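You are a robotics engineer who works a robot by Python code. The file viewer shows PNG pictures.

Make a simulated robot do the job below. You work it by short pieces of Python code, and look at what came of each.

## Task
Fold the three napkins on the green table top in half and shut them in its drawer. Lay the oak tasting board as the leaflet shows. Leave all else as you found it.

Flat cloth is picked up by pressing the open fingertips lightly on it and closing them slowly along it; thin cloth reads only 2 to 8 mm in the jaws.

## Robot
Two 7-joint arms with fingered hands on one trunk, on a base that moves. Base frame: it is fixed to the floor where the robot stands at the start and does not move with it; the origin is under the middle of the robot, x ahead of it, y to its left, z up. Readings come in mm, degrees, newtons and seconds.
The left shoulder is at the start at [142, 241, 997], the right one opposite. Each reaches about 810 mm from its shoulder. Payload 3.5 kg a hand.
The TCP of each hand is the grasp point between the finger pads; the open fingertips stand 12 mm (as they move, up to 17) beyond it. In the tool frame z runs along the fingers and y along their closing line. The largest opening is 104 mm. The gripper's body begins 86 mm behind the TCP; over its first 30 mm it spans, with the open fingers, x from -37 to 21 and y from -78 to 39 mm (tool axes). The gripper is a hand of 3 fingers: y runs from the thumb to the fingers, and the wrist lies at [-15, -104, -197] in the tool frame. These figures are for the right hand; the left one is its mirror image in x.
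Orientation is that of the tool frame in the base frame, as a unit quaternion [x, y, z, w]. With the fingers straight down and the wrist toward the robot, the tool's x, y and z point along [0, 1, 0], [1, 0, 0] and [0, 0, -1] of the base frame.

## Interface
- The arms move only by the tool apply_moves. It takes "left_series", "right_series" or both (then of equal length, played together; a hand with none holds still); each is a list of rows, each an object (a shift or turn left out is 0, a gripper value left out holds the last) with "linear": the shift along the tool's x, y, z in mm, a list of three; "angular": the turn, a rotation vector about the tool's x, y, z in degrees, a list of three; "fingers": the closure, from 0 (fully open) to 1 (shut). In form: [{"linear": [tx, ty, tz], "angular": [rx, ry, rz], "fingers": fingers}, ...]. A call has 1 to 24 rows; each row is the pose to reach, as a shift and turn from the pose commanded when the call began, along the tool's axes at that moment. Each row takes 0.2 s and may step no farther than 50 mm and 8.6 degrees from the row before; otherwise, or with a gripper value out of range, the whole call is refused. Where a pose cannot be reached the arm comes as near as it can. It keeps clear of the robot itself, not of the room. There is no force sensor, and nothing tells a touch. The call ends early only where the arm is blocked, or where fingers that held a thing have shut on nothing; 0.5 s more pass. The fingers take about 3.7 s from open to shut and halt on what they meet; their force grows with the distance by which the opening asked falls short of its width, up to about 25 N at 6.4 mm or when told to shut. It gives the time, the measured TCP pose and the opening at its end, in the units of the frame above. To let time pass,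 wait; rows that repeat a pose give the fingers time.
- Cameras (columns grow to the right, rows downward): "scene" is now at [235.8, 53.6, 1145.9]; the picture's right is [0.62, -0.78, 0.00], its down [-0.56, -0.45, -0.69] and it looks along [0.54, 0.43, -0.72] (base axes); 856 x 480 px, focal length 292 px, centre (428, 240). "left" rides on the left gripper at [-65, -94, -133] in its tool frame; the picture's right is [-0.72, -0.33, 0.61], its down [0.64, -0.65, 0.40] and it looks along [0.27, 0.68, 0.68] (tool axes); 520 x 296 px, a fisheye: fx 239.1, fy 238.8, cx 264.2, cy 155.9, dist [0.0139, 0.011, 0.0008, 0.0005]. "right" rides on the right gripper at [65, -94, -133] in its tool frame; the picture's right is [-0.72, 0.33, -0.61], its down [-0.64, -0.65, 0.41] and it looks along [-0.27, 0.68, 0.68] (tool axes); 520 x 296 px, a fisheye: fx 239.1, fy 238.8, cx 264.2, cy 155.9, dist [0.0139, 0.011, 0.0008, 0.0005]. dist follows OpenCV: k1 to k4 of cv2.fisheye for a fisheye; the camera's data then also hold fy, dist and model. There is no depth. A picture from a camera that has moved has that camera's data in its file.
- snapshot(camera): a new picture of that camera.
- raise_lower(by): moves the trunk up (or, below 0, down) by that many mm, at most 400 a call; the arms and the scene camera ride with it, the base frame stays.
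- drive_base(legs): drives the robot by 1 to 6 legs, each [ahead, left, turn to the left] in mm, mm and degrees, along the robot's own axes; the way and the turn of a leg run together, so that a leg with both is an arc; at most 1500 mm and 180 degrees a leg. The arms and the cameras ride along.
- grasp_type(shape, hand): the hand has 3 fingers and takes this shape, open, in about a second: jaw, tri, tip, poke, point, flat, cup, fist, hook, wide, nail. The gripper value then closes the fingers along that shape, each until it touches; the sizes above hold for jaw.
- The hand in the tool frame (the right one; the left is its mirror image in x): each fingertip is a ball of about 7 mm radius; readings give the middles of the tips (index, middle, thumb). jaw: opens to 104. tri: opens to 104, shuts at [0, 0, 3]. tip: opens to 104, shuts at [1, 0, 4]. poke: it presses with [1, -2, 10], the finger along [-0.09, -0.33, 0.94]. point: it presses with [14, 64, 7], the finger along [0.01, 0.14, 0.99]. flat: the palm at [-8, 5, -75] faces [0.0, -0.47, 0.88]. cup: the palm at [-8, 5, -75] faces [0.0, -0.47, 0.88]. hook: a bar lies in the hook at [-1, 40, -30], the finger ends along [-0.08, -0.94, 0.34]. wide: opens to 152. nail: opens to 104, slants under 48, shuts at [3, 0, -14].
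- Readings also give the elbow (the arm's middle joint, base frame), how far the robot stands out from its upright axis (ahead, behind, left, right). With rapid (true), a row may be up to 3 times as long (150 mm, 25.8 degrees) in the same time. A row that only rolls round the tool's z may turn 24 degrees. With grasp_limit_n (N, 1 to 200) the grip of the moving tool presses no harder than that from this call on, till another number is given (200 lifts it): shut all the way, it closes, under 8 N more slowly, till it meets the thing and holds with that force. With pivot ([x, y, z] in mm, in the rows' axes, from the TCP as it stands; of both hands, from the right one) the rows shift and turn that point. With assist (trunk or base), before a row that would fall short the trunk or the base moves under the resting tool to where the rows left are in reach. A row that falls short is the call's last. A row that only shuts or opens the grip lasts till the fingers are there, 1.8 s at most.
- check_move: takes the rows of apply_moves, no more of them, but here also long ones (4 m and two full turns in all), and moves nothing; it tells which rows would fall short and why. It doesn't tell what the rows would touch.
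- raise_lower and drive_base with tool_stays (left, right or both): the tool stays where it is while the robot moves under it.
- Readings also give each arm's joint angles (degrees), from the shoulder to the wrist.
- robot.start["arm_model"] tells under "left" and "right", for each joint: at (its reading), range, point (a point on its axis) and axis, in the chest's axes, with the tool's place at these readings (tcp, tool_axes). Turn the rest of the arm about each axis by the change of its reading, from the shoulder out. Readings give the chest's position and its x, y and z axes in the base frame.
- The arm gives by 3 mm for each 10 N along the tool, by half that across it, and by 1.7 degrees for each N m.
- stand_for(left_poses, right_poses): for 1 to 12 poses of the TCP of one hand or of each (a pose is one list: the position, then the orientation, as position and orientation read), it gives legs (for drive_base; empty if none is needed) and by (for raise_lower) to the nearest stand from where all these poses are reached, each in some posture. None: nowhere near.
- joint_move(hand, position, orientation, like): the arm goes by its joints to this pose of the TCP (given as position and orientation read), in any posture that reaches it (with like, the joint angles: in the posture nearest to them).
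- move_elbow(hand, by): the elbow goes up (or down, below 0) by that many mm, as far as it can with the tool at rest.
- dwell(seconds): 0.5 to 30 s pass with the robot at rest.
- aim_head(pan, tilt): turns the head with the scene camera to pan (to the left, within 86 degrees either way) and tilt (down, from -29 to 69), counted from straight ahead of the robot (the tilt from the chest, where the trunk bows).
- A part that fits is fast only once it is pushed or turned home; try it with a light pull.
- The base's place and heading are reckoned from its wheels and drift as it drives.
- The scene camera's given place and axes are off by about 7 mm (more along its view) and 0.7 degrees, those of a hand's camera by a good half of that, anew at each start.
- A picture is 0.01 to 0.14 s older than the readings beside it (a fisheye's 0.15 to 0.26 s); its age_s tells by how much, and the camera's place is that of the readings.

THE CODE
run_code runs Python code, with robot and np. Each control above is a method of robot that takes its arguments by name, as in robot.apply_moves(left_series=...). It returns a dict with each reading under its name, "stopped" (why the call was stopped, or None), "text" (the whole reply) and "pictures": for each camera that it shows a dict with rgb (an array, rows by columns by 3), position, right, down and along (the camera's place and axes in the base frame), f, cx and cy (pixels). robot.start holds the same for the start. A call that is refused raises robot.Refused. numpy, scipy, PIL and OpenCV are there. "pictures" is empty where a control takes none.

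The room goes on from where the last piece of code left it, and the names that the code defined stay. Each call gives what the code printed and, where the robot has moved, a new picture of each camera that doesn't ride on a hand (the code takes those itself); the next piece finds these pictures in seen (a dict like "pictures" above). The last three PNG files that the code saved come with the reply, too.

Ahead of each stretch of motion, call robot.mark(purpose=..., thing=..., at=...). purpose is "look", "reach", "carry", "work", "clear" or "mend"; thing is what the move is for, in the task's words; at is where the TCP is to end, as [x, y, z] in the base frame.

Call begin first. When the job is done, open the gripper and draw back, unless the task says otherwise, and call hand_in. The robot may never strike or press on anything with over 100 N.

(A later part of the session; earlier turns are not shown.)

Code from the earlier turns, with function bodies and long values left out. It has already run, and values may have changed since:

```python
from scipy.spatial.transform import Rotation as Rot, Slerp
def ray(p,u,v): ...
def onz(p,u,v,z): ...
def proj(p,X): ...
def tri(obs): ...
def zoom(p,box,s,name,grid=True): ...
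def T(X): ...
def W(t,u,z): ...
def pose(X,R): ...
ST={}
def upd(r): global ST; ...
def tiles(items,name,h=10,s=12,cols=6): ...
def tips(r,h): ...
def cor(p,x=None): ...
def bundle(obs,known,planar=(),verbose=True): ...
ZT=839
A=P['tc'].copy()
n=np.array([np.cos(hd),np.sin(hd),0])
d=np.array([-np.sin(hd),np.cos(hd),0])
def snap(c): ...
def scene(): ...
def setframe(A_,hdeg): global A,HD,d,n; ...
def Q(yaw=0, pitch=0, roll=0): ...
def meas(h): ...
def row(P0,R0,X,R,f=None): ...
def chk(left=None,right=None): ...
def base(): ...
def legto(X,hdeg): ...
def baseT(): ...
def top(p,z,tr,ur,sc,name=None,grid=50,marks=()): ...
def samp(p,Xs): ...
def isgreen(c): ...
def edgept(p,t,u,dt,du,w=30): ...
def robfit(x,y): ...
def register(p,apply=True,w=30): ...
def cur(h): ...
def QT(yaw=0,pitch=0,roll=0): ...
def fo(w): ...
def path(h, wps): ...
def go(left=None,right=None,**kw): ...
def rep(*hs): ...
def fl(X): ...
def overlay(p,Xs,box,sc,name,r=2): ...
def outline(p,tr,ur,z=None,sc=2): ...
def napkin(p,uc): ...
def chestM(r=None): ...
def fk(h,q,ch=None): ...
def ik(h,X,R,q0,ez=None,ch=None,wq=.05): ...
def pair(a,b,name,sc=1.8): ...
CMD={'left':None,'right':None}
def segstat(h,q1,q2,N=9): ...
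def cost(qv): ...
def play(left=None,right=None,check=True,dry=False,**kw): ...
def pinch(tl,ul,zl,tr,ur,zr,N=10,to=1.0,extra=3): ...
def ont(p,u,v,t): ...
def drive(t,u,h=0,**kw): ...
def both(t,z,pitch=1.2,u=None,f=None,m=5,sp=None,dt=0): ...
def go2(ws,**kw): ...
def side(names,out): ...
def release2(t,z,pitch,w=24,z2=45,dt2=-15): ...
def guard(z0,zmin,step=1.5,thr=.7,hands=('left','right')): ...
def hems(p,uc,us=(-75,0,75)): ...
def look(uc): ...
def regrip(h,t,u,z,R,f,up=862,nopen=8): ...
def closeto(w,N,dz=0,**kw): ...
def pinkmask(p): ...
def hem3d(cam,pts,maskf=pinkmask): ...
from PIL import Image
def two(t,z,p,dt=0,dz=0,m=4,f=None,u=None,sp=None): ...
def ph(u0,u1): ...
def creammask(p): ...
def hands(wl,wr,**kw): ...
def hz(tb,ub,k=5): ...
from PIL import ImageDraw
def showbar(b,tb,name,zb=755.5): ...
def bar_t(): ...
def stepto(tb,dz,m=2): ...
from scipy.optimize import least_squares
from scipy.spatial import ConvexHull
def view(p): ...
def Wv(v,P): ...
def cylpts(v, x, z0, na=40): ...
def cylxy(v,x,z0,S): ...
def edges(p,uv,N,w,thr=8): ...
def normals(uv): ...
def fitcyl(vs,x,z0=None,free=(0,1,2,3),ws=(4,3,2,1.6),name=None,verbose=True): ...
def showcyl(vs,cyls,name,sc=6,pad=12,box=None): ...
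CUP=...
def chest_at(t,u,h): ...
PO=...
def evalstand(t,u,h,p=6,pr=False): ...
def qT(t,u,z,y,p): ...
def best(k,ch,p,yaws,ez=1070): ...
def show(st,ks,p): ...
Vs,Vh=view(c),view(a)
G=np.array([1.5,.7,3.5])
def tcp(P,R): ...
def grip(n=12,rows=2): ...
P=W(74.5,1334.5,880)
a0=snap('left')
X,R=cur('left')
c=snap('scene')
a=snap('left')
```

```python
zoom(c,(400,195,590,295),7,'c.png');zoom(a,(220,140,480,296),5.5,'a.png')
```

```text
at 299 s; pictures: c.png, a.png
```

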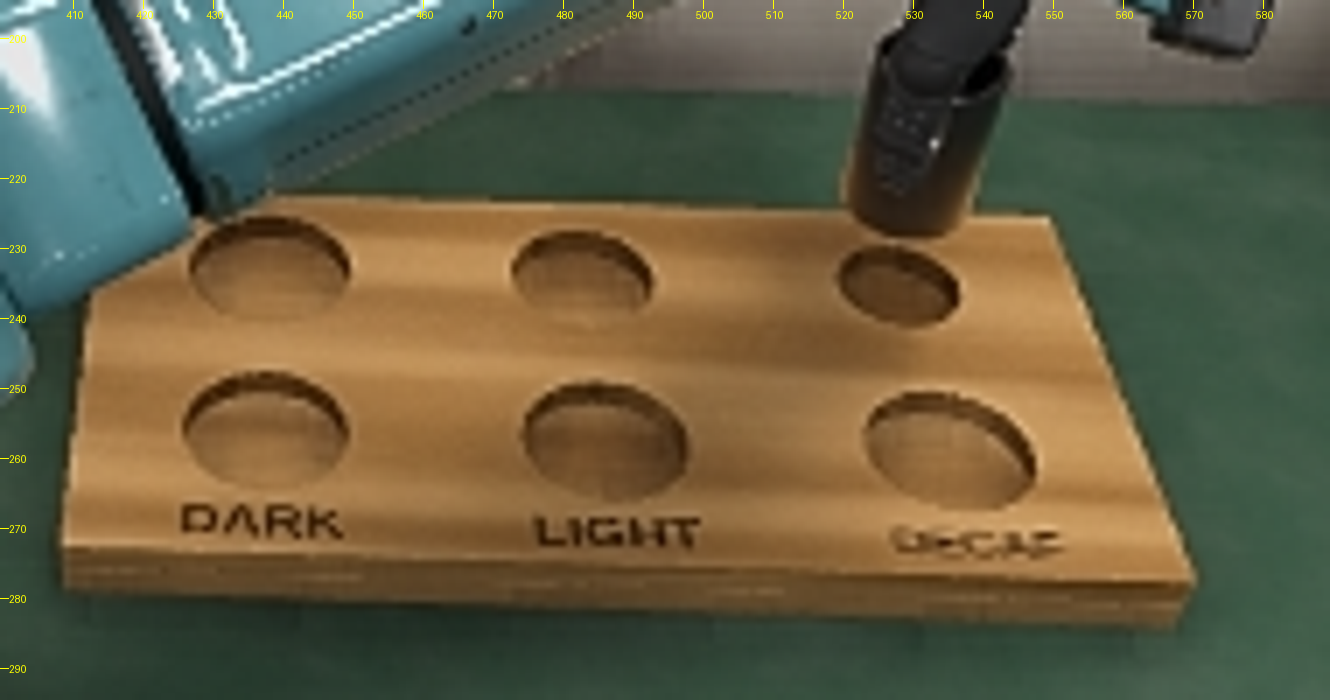

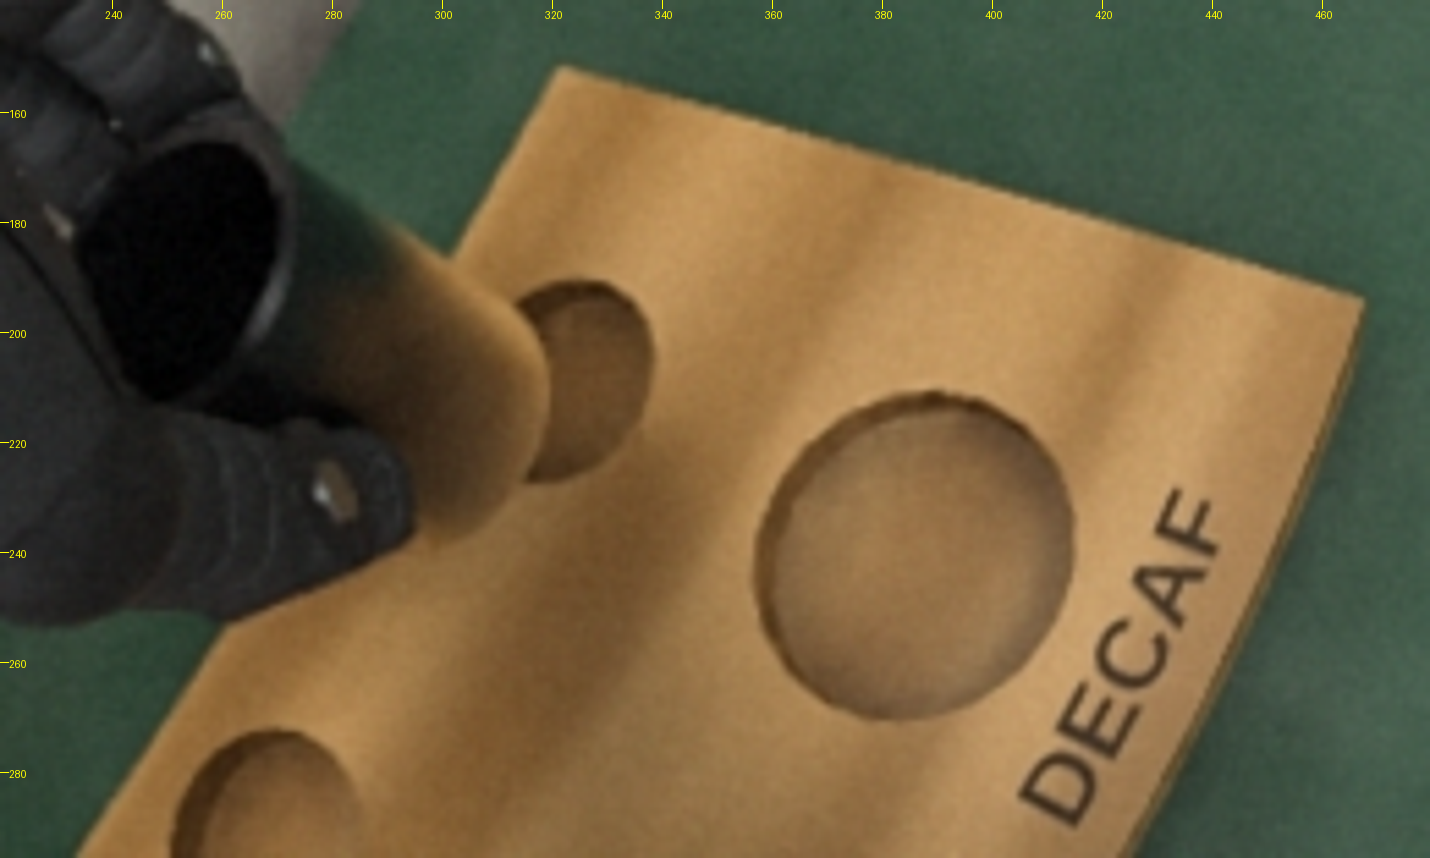

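```python
def zp(pts,box,s): return np.array(pts,float)/s+np.array(box[:2])-.5
def Tf(X): return np.array([(X-A)@n,(X-A)@d,X[2]])
ang=np.linspace(0,2*np.pi,181)
def circ(C,r,ax=(0,0,1)):
    ax=np.array(ax,float);ax/=np.linalg.norm(ax);e1=np.cross(ax,[0,1,0]);e1/=np.linalg.norm(e1);e2=np.cross(ax,e1)
    return C+r*(np.cos(ang)[:,None]*e1+np.sin(ang)[:,None]*e2)
def sd(poly,pts):
    hull=ConvexHull(poly);return (pts@hull.equations[:,:2].T+hull.equations[:,2]).max(1)
def fithole(obs,x0,z=None):
    def f(x):
        zz=x[3] if z is None else z
        return np.concatenate([sd(proj(p,circ(W(x[0],x[1],zz),x[2])),q) for p,q in obs])
    o=least_squares(f,x0[:3]+([860] if z is None else []),diff_step=1e-5);return np.round(o.x,1),round(float(np.std(o.fun)),2)
bs,bh=(400,195),(220,140)
for qs,qh in[((1049,215),(560,64)),((1196,581),(1366,299))]:
    X,e=tri([(c,*zp(qs,bs,7)),(a,*zp(qh,bh,5.5))]);print('corner',T(X),e)
print('foot',T(onz(c,*zp((1176,629),bs,7),ZT)))
HS={'Hk':[(838,283),(960,293),(888,245),(912,328)],'Hb':[(863,438),(1037,466),(932,391),(970,511)],'Hw':[(511,270),(655,284),(578,230),(590,327)],
'Hg':[(188,267),(351,270),(268,216),(270,323)],'Hr':[(182,427),(349,431),(265,371),(265,490)],'Hy':[(522,432),(690,448),(598,382),(615,501)]}
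HH={'Hk':[(512,303),(545,283),(582,278),(625,290),(648,320),(655,360),(643,415),(605,460),(550,483),(525,482)],
'Hb':[(935,389),(1010,407),(1062,465),(1076,540),(1055,625),(985,700),(900,721),(820,697),(768,635),(753,565),(780,475),(850,410)],
'Hw':[(272,729),(325,745),(360,800),(200,765),(170,835)]}
for k in HH: print(k,'both',fithole([(c,zp(HS[k],bs,7)),(a,zp(HH[k],bh,5.5))],[PO[k][0],PO[k][1],25]))
for z in(859,862):
  for k in HS: print(z,k,'scene',fithole([(c,zp(HS[k],bs,7))],[PO[k][0],PO[k][1],25],z),'hand',fithole([(a,zp(HH[k],bh,5.5))],[PO[k][0],PO[k][1],25],z) if k in HH else '')
```

```text
corner [507.  622.8 865. ] [array([0.2, 0.1]), array([-0.4,  0.2])]
corner [329.9 620.8 863.2] [array([0.1, 0. ]), array([-0.1,  0.2])]
foot [330.1 619.5 839. ]
Hk both (array([467.7, 685.8,  22.3, 861.1]), 0.18)
Hb both (array([384.4, 685.1,  28.3, 862.1]), 0.28)
Hw both (array([467. , 801.4,  26.5, 860.7]), 0.17)
859 Hk scene (array([471. , 685.3,  22.3]), 0.14) hand (array([469.2, 685.6,  22.5]), 0.13)
859 Hb scene (array([388. , 684.5,  28.3]), 0.09) hand (array([385.4, 684.8,  28.7]), 0.26)
859 Hw scene (array([469.7, 801.1,  26.6]), 0.09) hand (array([468.1, 802.2,  26.8]), 0.15)
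859 Hg scene (array([469.1, 917.2,  30.2]), 0.04) hand 
859 Hr scene (array([385.9, 916.4,  28.5]), 0.05) hand 
859 Hy scene (array([386.6, 800.5,  28.2]), 0.05) hand 
862 Hk scene (array([467.6, 686.7,  22.1]), 0.14) hand (array([467. , 685.8,  22.2]), 0.13)
862 Hb scene (array([385.1, 685.9,  28.2]), 0.09) hand (array([384.4, 685. ,  28.3]), 0.26)
862 Hw scene (array([466.3, 801.8,  26.4]), 0.09) hand (array([465.9, 800.8,  26.4]), 0.15)
862 Hg scene (array([465.7, 917.1,  30.1]), 0.04) hand 
862 Hr scene (array([383. , 916.4,  28.3]), 0.05) hand 
862 Hy scene (array([383.6, 801.1,  28. ]), 0.05) hand
at 299 s; pictures: none, as the robot has not moved
```

```python
ZB=862.5
HOLE={'black':(466.7,686.0),'white':(465.6,801.2),'grey':(465.0,916.7),'blue':(384.3,685.3),'yellow':(383.3,801.0),'red':(382.5,916.4)}
def axv(x): return n*np.tan(np.radians(x[3]))+d*np.tan(np.radians(x[4]))+[0,0,1.]
def cupcurves(x,r,h,wall=2.6):
    ax=axv(x);ax/=np.linalg.norm(ax);B=W(*x[:3]);return circ(B,r,ax),circ(B+ax*h,r,ax),circ(B+ax*(h-.5),r-wall,ax)
def fitheld(obs,x0,r,h,freeh=False):
    # obs: (picture, kind, pts); kind sil | rim | inner
    def f(x):
        hh=x[6] if freeh else h
        b_,t_,i_=cupcurves(x,r,hh,x[5]);o=[[(x[5]-2.6)*.5]]
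        for p,kind,q in obs:
            o.append(sd(proj(p,{'sil':np.vstack([b_,t_]),'rim':t_,'inner':i_}[kind]),q))
        return np.concatenate(o)
    o=least_squares(f,list(x0)+[2.6]+([h] if freeh else []),diff_step=None,loss='soft_l1',f_scale=.5);print('held',np.round(o.x,1),'res',round(float(np.std(o.fun)),2));return o.x
def showheld(ps,x,r,h,name,sc=7,pad=25,extra=()):
    ims=[]
    for p in ps:
        L=[proj(p,cv_[::5]) for cv_ in list(cupcurves(x,r,h,x[5]))+list(extra)];al=np.vstack(L)
        x0,y0=np.maximum(al.min(0)-pad,0).astype(int);x1,y1=np.minimum(al.max(0)+pad,p['rgb'].shape[1::-1]).astype(int)
        im=np.clip((p['rgb']/255.)**.75*255,0,255).astype(np.uint8)
        I=Image.fromarray(im).crop((x0,y0,x1,y1));I=I.resize((int(I.width*sc),int(I.height*sc)),Image.BICUBIC);dr=ImageDraw.Draw(I)
        for j,Lq in enumerate(L):
            for q in Lq:
                X,Y=(q-[x0,y0]+.5)*sc;dr.ellipse([X-1.2,Y-1.2,X+1.2,Y+1.2],fill=(255,0,255) if j<3 else (0,255,255))
        ims.append(I)
    O=Image.new('RGB',(sum(i.width for i in ims),max(i.height for i in ims)));x_=0
    for i in ims: O.paste(i,(x_,0));x_+=i.width
    O.save(name)
obs=[(a,'sil',zp([(380,213),(450,260),(512,303),(540,345),(550,400),(540,455),(500,510),(450,545),(415,548),(232,102),(270,125)],bh,5.5)),
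(a,'inner',zp([(205,142),(260,160),(280,220),(260,300),(215,370),(165,400),(125,378),(90,310),(73,245),(115,175)],bh,5.5)),
(c,'sil',zp([(876,50),(860,115),(843,185),(850,212),(880,232),(920,239),(955,230),(972,205),(995,135),(1015,65)],bs,7))]
x=fitheld(obs,[436,704,924,0,0],20.2,61,freeh=True)
showheld([a,c],x,20.2,x[6],'f.png')
print(T(meas('left')[0]))
```

```text
held [437.4 704.6 926.2  -5.2   0.2   3.7  61.6] res 1.31
[436.4 704.  967.9]
at 299 s; pictures: f.png
```

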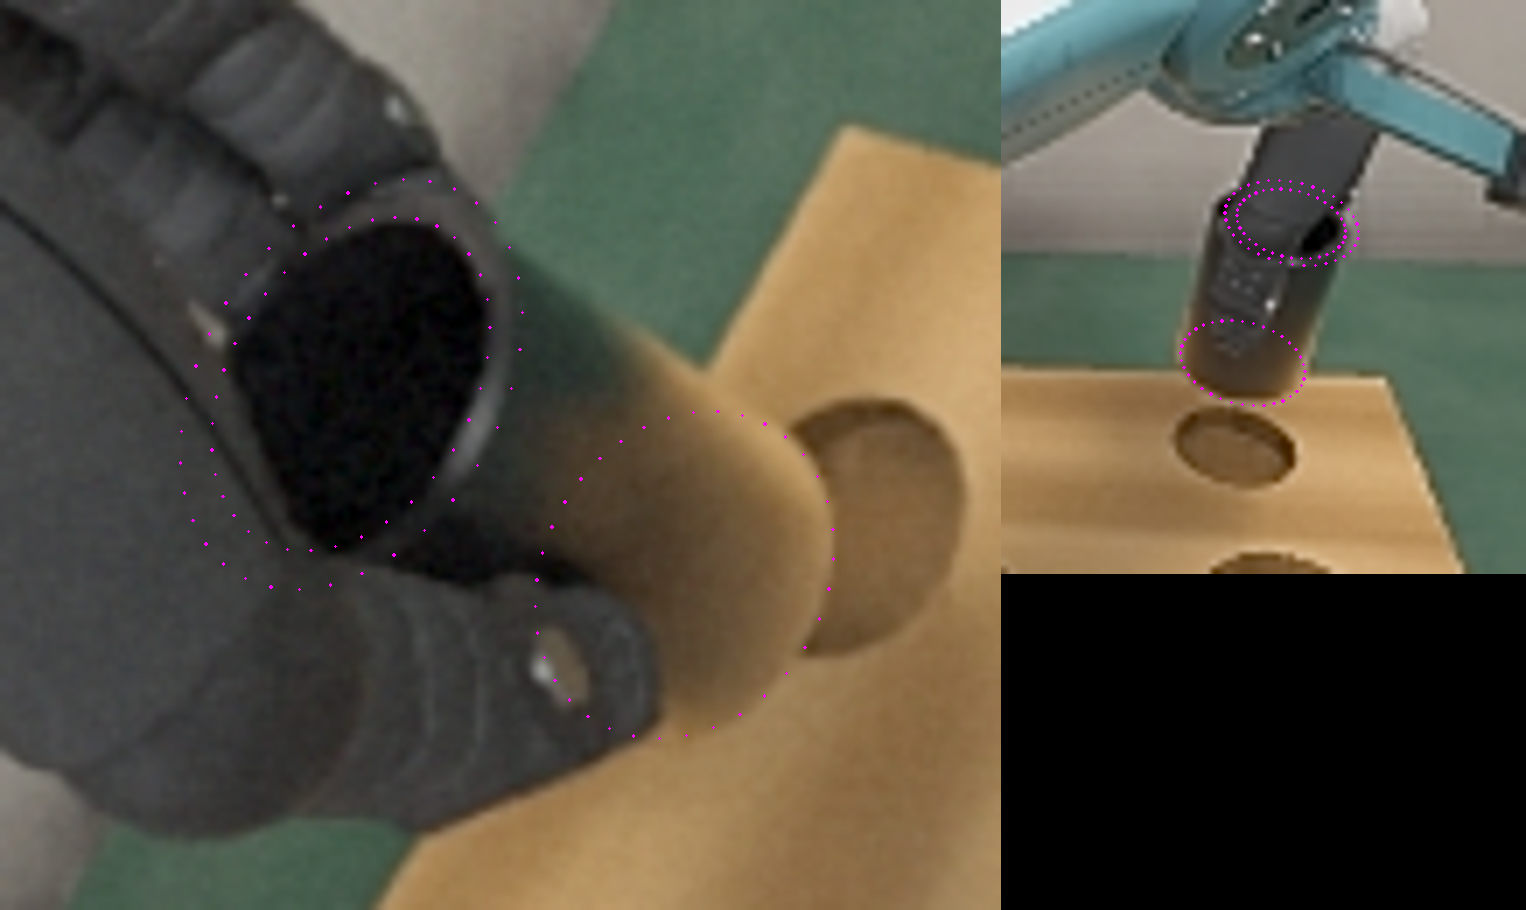

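```python
obs[1]=(a,'inner',zp([(205,142),(260,160),(280,220),(260,300),(215,370),(165,400),(80,225),(115,175),(160,150)],bh,5.5))
x=fitheld(obs,[436,704,924,0,0],20.2,61,freeh=True)
showheld([a,c],x,20.2,x[6],'f.png')
x2=fitheld(obs[:2],[436,704,924,0,0],20.2,61)
Xm,Rm=meas('left');print('axis in tool',Rm.inv().apply(axv(x)),'foot',Rm.inv().apply(W(*x[:3])-Xm))
```

```text
held [436.6 704.7 927.2  -4.9   0.6   3.3  61.2] res 0.65
held [435.  704.6 929.9  -6.3   0.6   4. ] res 0.46
axis in tool [-0.   0.1 -1. ] foot [ 0.7 -5.7 40.3]
at 299 s; pictures: f.png
```

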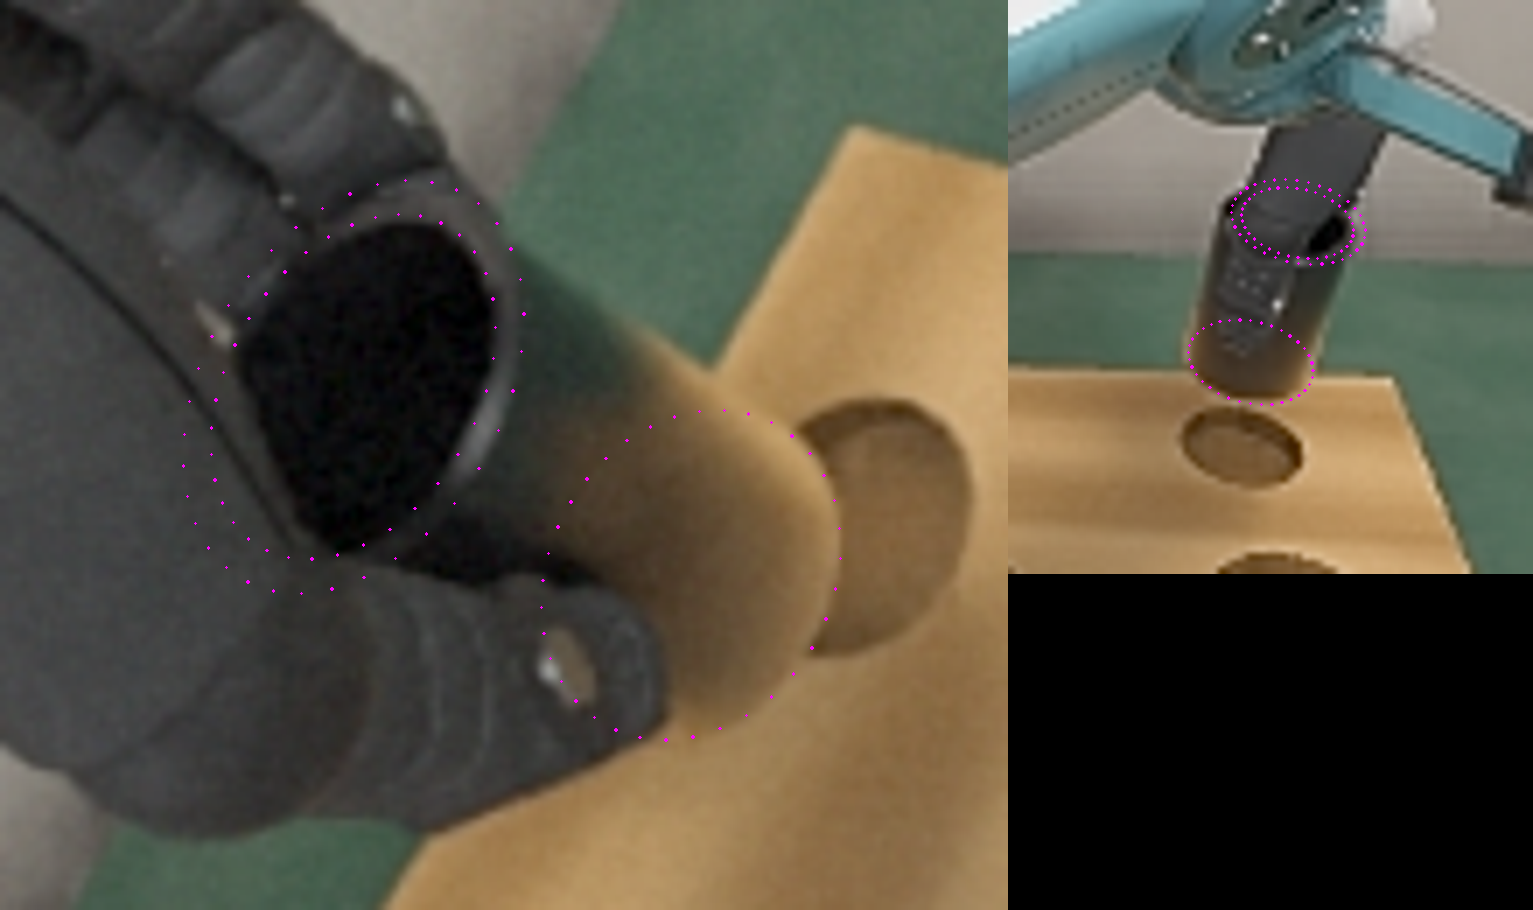

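```python
x=fitheld(obs,[436,704,924,0,0],19.6,60.5)
def inhand(x):
    Xm,Rm=meas('left');ax=axv(x);return Rm.inv().apply(W(*x[:3])-Xm),Rm.inv().apply(ax/np.linalg.norm(ax))
def upright(IH,R):
    ax=R.apply(IH[1]);v=np.cross(ax,[0,0,1]);return Rot.from_rotvec(v/np.linalg.norm(v)*np.arcsin(np.linalg.norm(v)))*R
def footat(IH,R,t,u,z): return W(t,u,z)-R.apply(IH[0])
IH=inhand(x);print(IH)
R=upright(IH,QT(-30,8))
robot.mark(purpose='carry',thing='black cup',at=fl(footat(IH,R,*HOLE['black'],852)))
go(left=[(footat(IH,R,*HOLE['black'],895),R,None,4),(footat(IH,R,*HOLE['black'],869),R,None,3)])
a=snap('left');c=snap('scene')
def nowx(IH):
    Xm,Rm=meas('left');ax=Rm.apply(IH[1]);return np.r_[Tf(Xm+Rm.apply(IH[0])),np.degrees(np.arctan2(ax@n,ax[2])),np.degrees(np.arctan2(ax@d,ax[2])),3.]
showheld([a,c],nowx(IH),19.6,60.5,'f.png',sc=8,pad=18,extra=[circ(W(*HOLE['black'],ZB),22.2)])
```

```text
held [434.3 704.6 929.4  -4.7   0.5   3. ] res 0.81
(array([-0.4, -7.4, 37.8]), array([-0. ,  0.1, -1. ]))
left T [471.5 684.7 907.4] w 34.4 err [-0.4 -0.2  0.2] [-0.  -0.3  0. ] q [79.4, 0.9, -45.5, 22.2, 30.6, -49.1, 22.4] elb [ 177.2  950.3 1128. ] tips [[-5.8, 22.4, 3.9], [11.1, 21.8, 3.2], [0.5, -28.1, 2.5]]
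t 300.8 chest z 1204.6
at 301 s; pictures: scene, f.png
```

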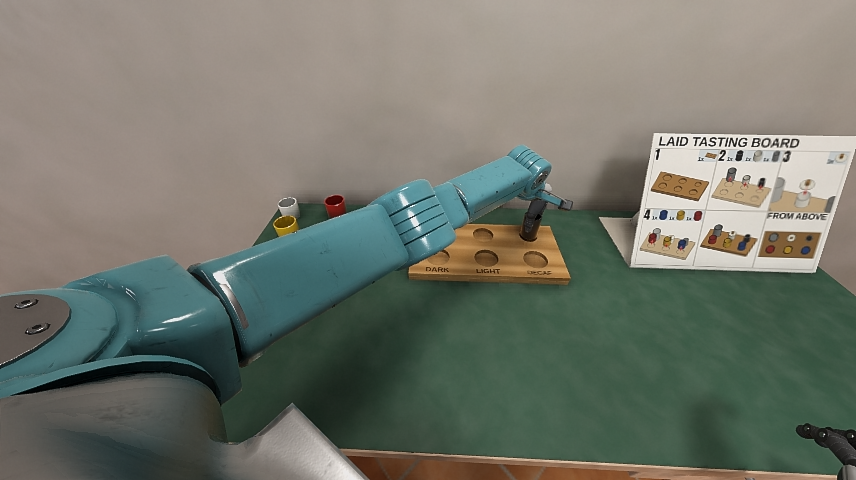

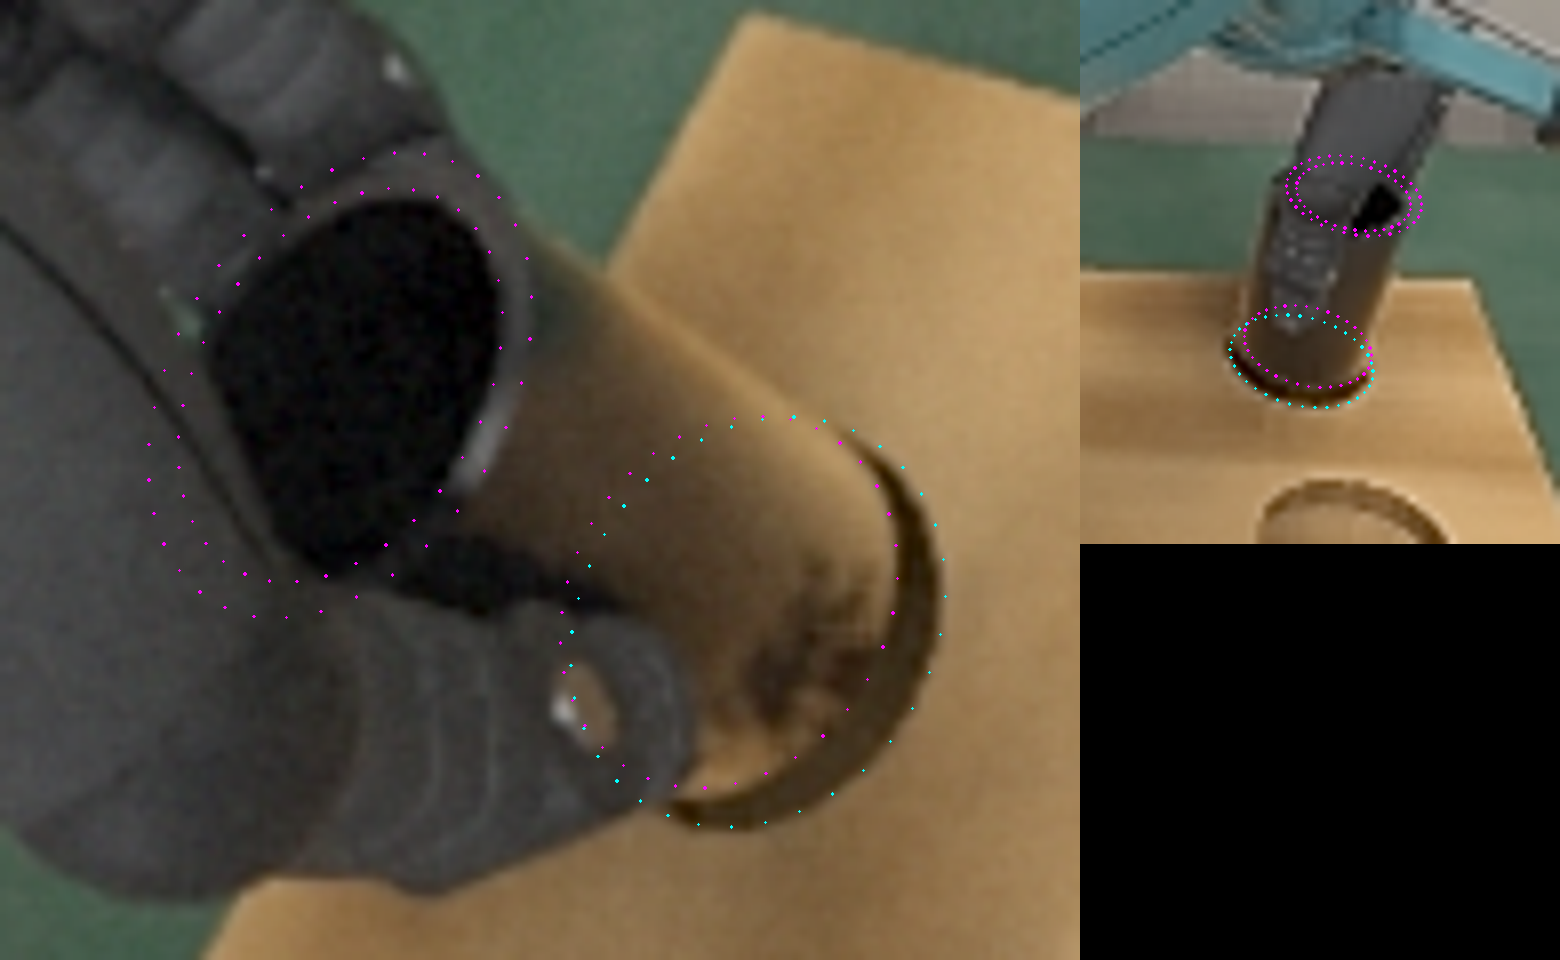

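```python
def fittool(obs,pose,r0,h,zf,tipc,wz=1.0):
    # pose=(X,R) of the TCP when the pictures were taken; unknowns in the tool frame
    Xm,Rm=pose
    def curves(x):
        ax=np.array([x[3],x[4],-1.]);ax/=np.linalg.norm(ax);axw=Rm.apply(ax);B=Xm+Rm.apply(x[:3])
        return ax,circ(B,x[5],axw),circ(B+axw*x[7],x[5],axw),circ(B+axw*(x[7]-.5),x[5]-x[6],axw)
    def f(x):
        ax,b_,t_,i_=curves(x);cen=x[:3]+ax*(3.3-x[2])/ax[2]
        o=[[(x[6]-3)*.5,(x[7]-h)*.5,(x[2]-zf)*wz*1.5,(cen[0]-tipc[0])*1.,(cen[1]-tipc[1])*1.5,(x[5]-r0)*1.]]
        for p,kind,q in obs: o.append(sd(proj(p,{'sil':np.vstack([b_,t_]),'rim':t_,'inner':i_}[kind]),q))
        return np.concatenate(o)
    o=least_squares(f,[tipc[0],tipc[1],zf,0,.05,r0,3,h],loss='soft_l1',f_scale=.7);x=o.x
    ax=curves(x)[0];print('foot',np.round(x[:3],1),'tilt',np.round(np.degrees(np.arctan(x[3:5])),1),'r,wall,h',np.round(x[5:],1),'res %.2f'%np.std(o.fun[6:]),'centre',np.round(x[:3]+ax*(3.3-x[2])/ax[2],1))
    return (x[:3],ax),x
pose_old=(Xm,Rm)
for wz in(0.01,1):
    IH2,xx=fittool(obs,pose_old,20.3,61,44.2,(1.5,-2.2),wz)
    print(nowx(IH2),HOLE['black'])
IH3,xx=fittool(obs[:2],pose_old,20.3,61,44.2,(1.5,-2.2),1);print(nowx(IH3))
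showheld([a,c],nowx(IH2),xx[5],xx[7],'f.png',sc=8,pad=18,extra=[circ(W(*HOLE['black'],ZB),22.2)])
```

```text
foot [ 1.7 -4.4 41.4] tilt [-1.6  3.6] r,wall,h [21.1  3.7 60.7] res 0.51 centre [ 0.6 -2.1  3.3]
[470.  685.9 865.7   0.3   0.3   3. ] (466.7, 686.0)
foot [ 2.3 -3.4 43.8] tilt [-2.   2.9] r,wall,h [21.   3.8 62.5] res 0.55 centre [ 0.9 -1.4  3.3]
[471.2 685.7 863.4  -0.5   0.4   3. ] (466.7, 686.0)
foot [ 2.4 -3.3 44. ] tilt [-2.4  2.2] r,wall,h [21.   4.  63.3] res 0.46 centre [ 0.6 -1.7  3.3]
[471.3 685.7 863.2  -1.3   0.3   3. ]
at 301 s; pictures: f.png
```

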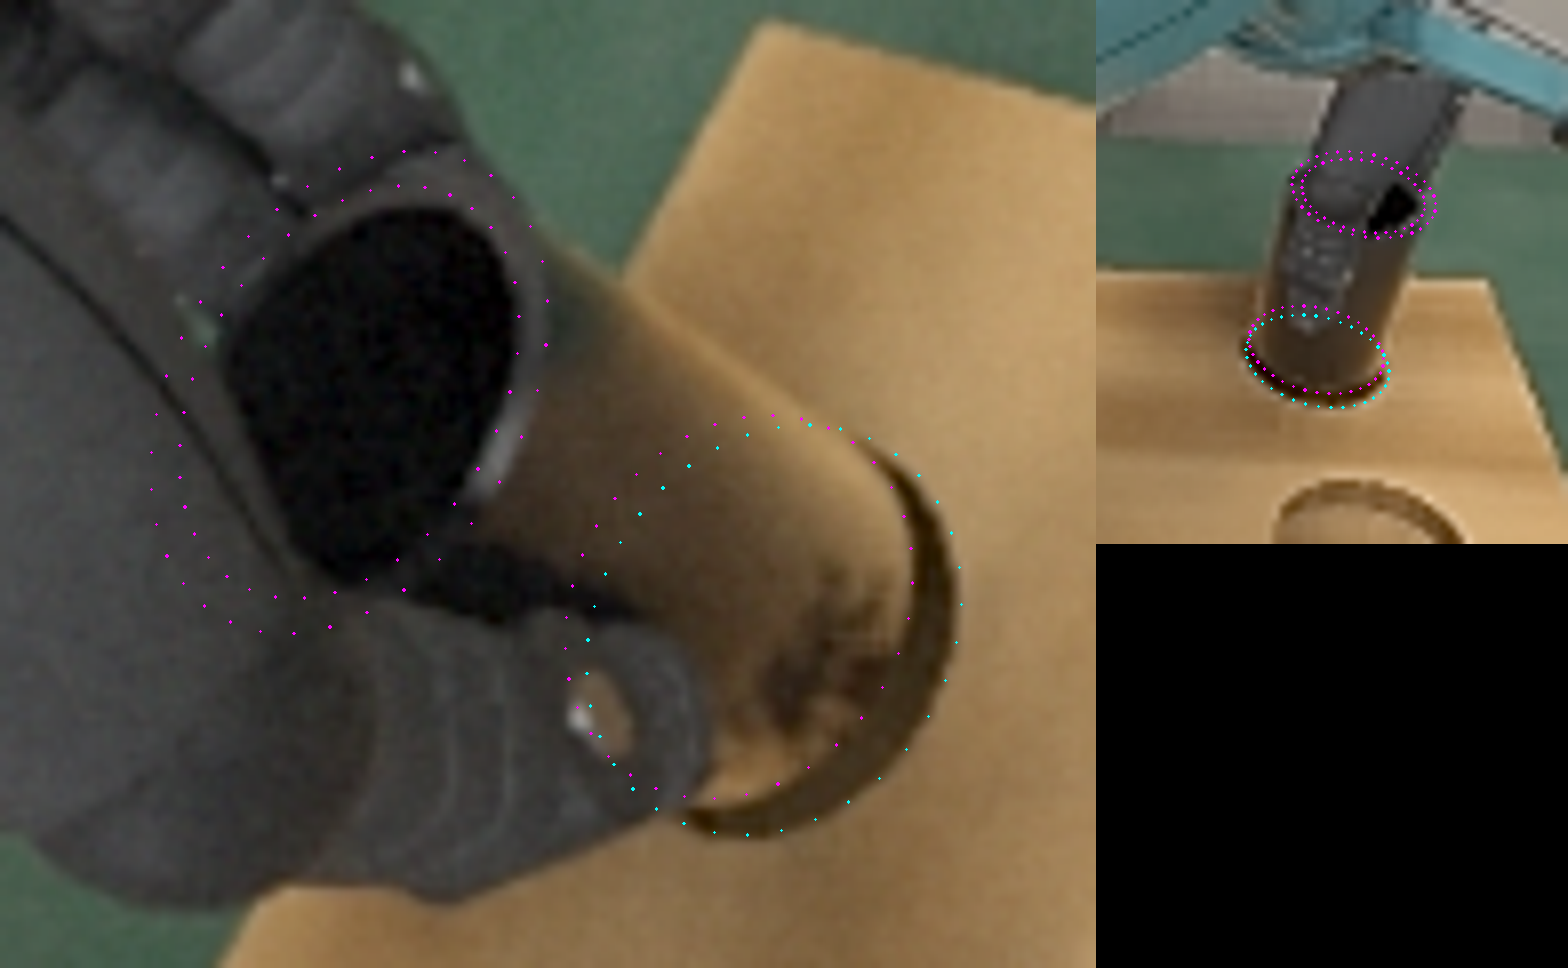

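```python
def err(): return T(meas('left')[0])-T(CMD['left'][0])
def sink(total,step=2.5,thr=.9,first=0):
    X,R=cur('left');z=0
    while z<total:
        st=first if (z==0 and first) else step
        z+=st;play(left=[(X-[0,0,z-st/2],R,None),(X-[0,0,z],R,None)] if st>4 else [(X-[0,0,z],R,None)],check=False)
        if err()[2]>thr: break
    return z
X,R=cur('left');X1=X+n*(-3.4)+d*.3
print(go(left=[(X1,R,None,1),(X1-[0,0,16],R,None,3)],dry=True))
go(left=[(X1,R,None,1),(X1-[0,0,6],R,None,2)],check=False)
print(err())
if err()[2]<.9: print(sink(12,step=2.5,first=5))
a=snap('left');c=snap('scene')
showheld([a,c],nowx(IH2),xx[5],xx[7],'f.png',sc=8,pad=18,extra=[circ(W(*HOLE['black'],ZB),22.2)]);print(nowx(IH2))
```

```text
left rows 4 max step 7.7 0
every row is in reach
True
left T [468.8 685.2 901.3] w 34.4 err [ 0.3 -0.   0.1] [-0.  -0.3  0. ] q [77.9, 1.7, -45.8, 24.8, 29.8, -49.6, 23.7] elb [ 177.7  954.4 1120. ] tips [[-5.8, 22.4, 3.9], [11.1, 21.8, 3.2], [0.5, -28.1, 2.5]]
t 301.7 chest z 1204.6
[ 0.3 -0.   0.1]
left T [468.5 685.2 896.6] w 34.4 err [-0.  -0.   0.4] [-0.  -0.3  0. ] q [77.9, 1.2, -45.7, 23.4, 29.9, -48.6, 23.3] elb [ 176.1  952.9 1120. ] tips [[-5.8, 22.4, 3.9], [11.1, 21.8, 3.2], [0.5, -28.1, 2.5]]
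t 302.4 chest z 1204.6
left T [468.4 684.8 895.5] w 34.2 err [-0.1 -0.4  1.8] [-0.1 -0.2  0. ] q [78.0, 0.9, -45.7, 22.6, 29.9, -48.0, 23.1] elb [ 175.4  951.  1121. ] tips [[-5.8, 22.4, 3.9], [11.1, 21.8, 3.2], [0.5, -28.1, 2.5]]
t 302.9 chest z 1204.6
7.5
[468.3 685.8 851.5  -0.6   0.4   3. ]
at 303 s; pictures: scene, f.png
```

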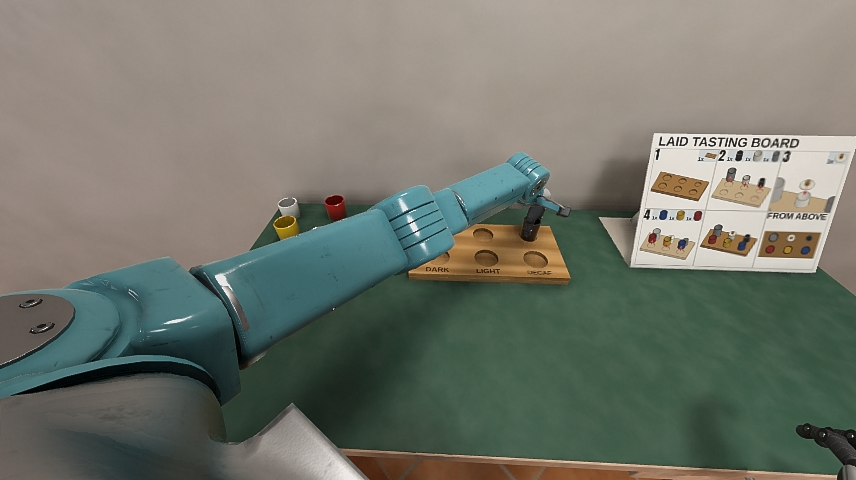

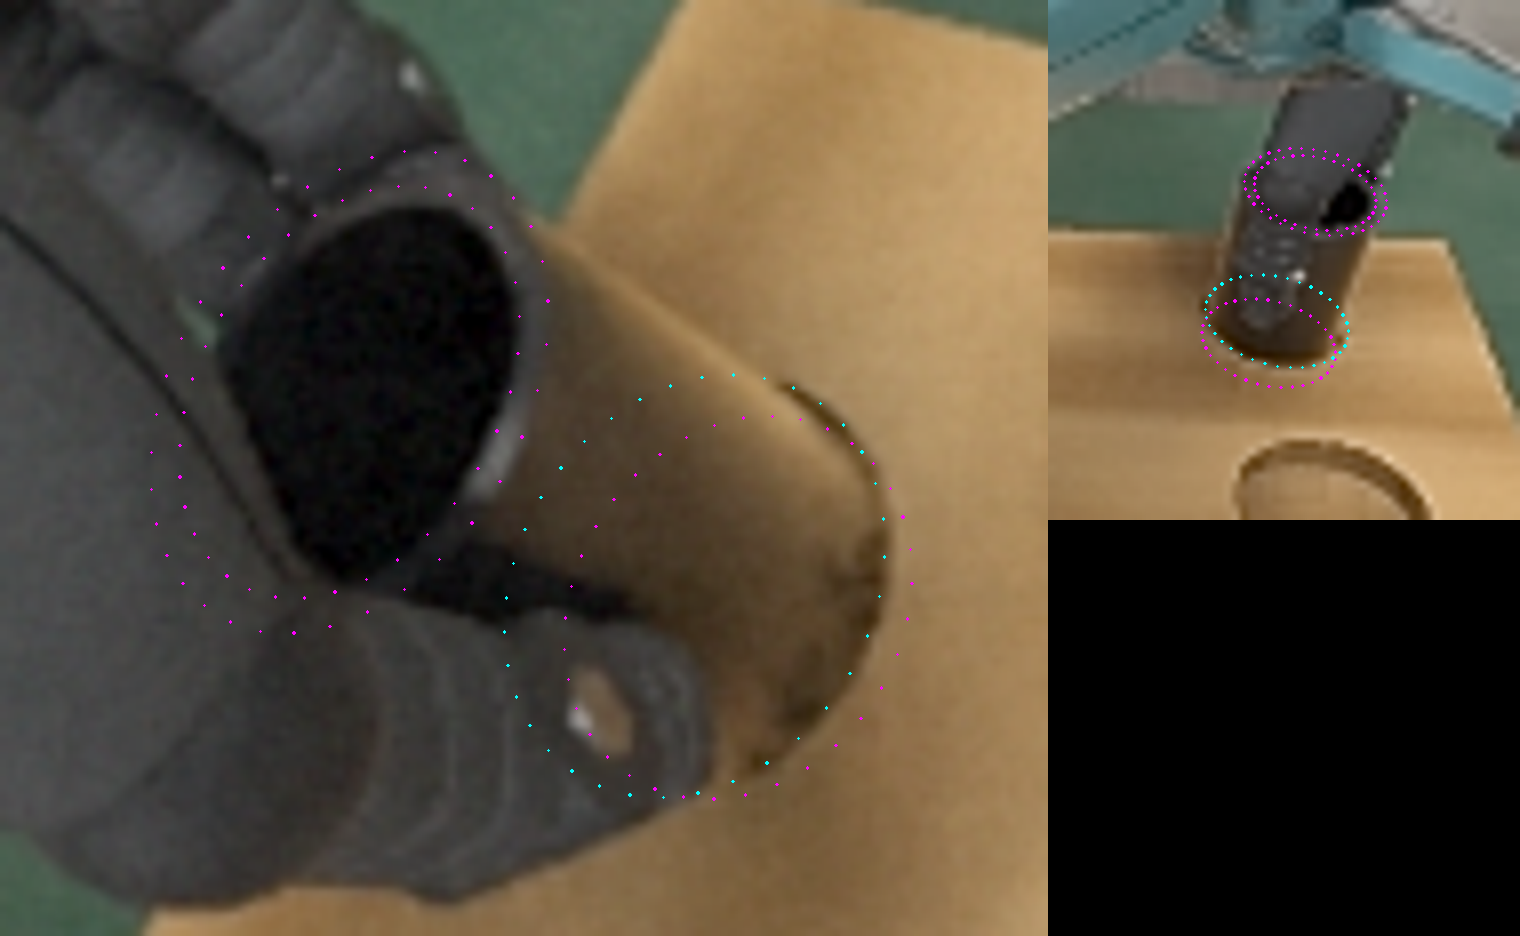

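```python
def letgo(w,rows=3,up=0.8):
    X,R=cur('left')
    play(left=[(X+[0,0,up],R,fo(w))]*rows,check=False)
    assert ST['left_gripper_width']>w-5
robot.mark(purpose='clear',thing='black cup',at=fl(cur('left')[0]+[0,0,55]))
letgo(56,2)
X,R=cur('left')
go(left=[(X+[0,0,50],R,None,3)])
a=snap('left');c=snap('scene');ak,ck=a,c
robot.mark(purpose='reach',thing='grey cup',at=fl(W(384,1186,907)))
go(left=[(W(420,800,975),QT(-24,3),fo(66),4),(W(365,1178,980),QT(-5,3),fo(78),11)])
a=snap('left');c=snap('scene');pair(ak,a,'ab.png')
```

```text
left T [468.5 685.2 894.8] w 54.7 err [-0.  -0.   0.3] [-0.  -0.3  0. ] q [78.0, 0.9, -45.7, 22.6, 29.9, -48.0, 23.1] elb [ 175.4  951.  1121. ] tips [[-6.8, 34.2, 3.9], [10.8, 35.2, 4.0], [0.0, -36.5, 2.7]]
t 304.4 chest z 1204.6
left T [468.2 685.1 945.4] w 54.7 err [-0.3 -0.1  0.9] [-0.  -0.3  0. ] q [79.2, 4.5, -44.9, 33.7, 29.4, -57.8, 25.3] elb [ 187.6  966.7 1127. ] tips [[-6.8, 34.2, 3.9], [10.8, 35.2, 4.0], [0.0, -36.5, 2.7]]
t 305.4 chest z 1204.6
left T [ 365.2 1177.9  980.9] w 79.6 err [ 0.2 -0.1  0.9] [-0.3 -0.2  0.2] q [25.8, 115.1, -43.7, 123.0, 51.6, -36.9, 77.5] elb [  73.  1365.4 1314. ] tips [[-5.9, 46.1, 4.5], [10.9, 45.9, 3.7], [0.2, -47.1, 2.8]]
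t 308.8 chest z 1205.5
at 309 s; pictures: scene, ab.png
```

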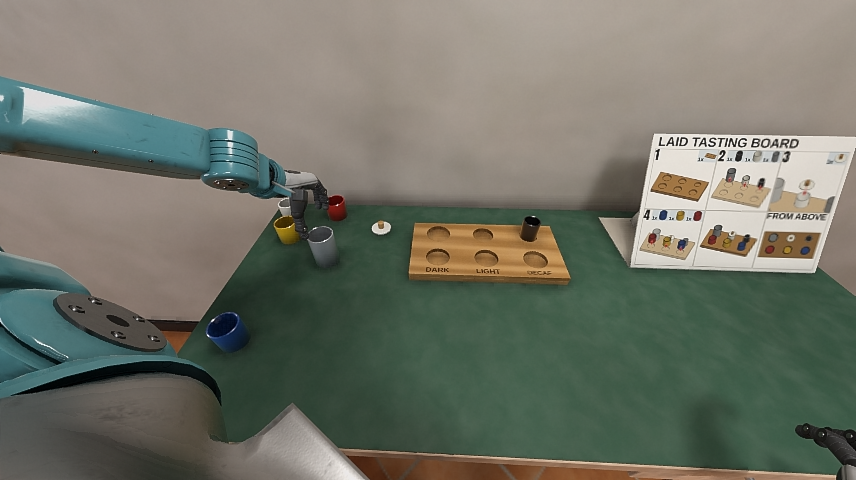

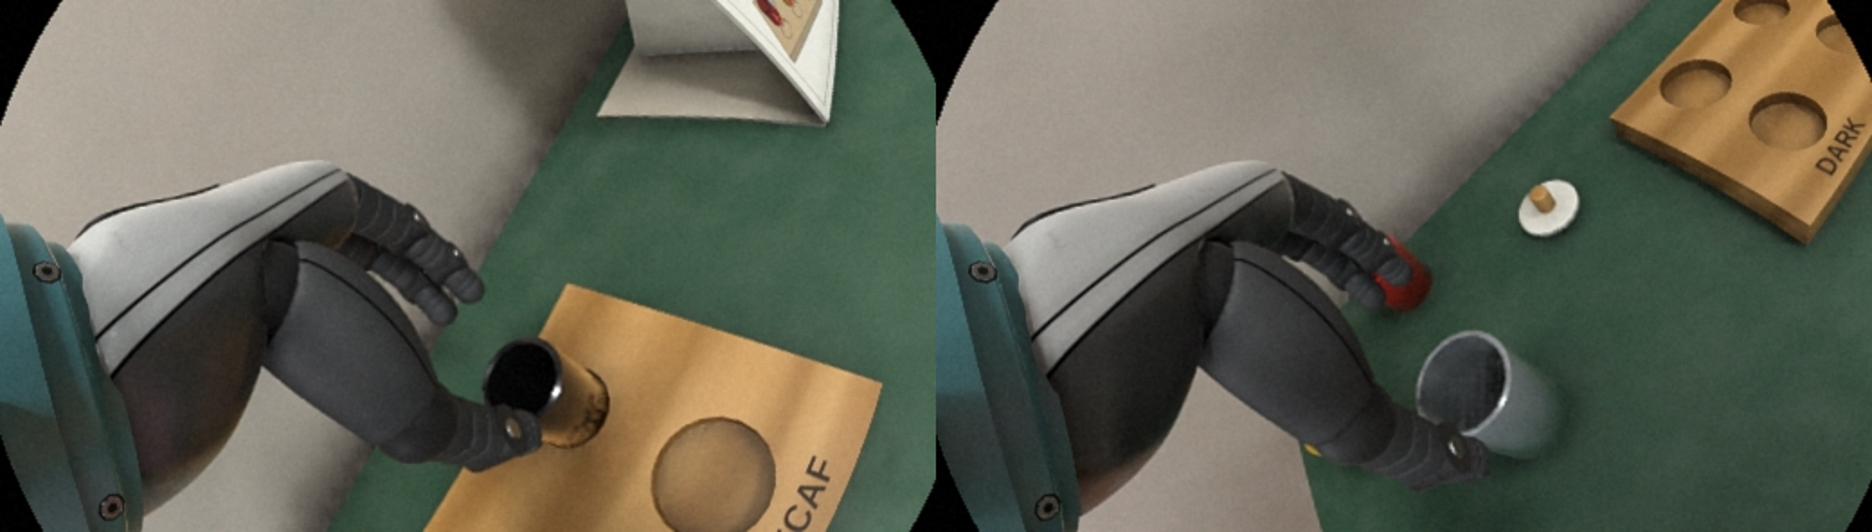

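```python
Vs,Vh=view(c),view(a);Vs_g,Vh_g=Vs,Vh
sh=np.array([5.6,8.3,0,0])
g0=CUP['grey']+sh
fitcyl([Vs],g0,name='grey scene');fitcyl([Vh],g0,name='grey hand',ws=(5,4,3,2))
CUP['grey']=fitcyl([Vs,Vh],g0,name='grey',ws=(5,4,3,2))
for k in('red','yellow','white'): CUP[k]=CUP[k]+sh
fitcyl([Vs],CUP['red'],name='red',free=(0,1));fitcyl([Vs],CUP['yellow'],name='yellow',free=(0,1));fitcyl([Vs],CUP['blue']+sh,name='blue',free=(0,1))
showcyl([Vs,Vh],[(CUP['grey'],ZT)],'f2.png',sc=8)
zoom(a,(310,85,375,145),14,'a.png');zoom(c,(365,212,400,242),24,'c.png')
```

```text
grey scene [ 382.2 1187.6   28.1   83.5] med res 0.16 n 54
grey hand [ 385.1 1189.4   27.6   80.1] med res 0.31 n 51
grey [ 385.3 1189.4   28.    79.6] med res 0.41 n 108
red [ 554.7 1210.2   25.5   52.9] med res 0.16 n 62
yellow [ 456.1 1310.1   26.2   51.3] med res 0.19 n 61
blue [ 160.1 1300.2   25.3   52.8] med res 0.26 n 55
at 309 s; pictures: f2.png, a.png, c.png
```

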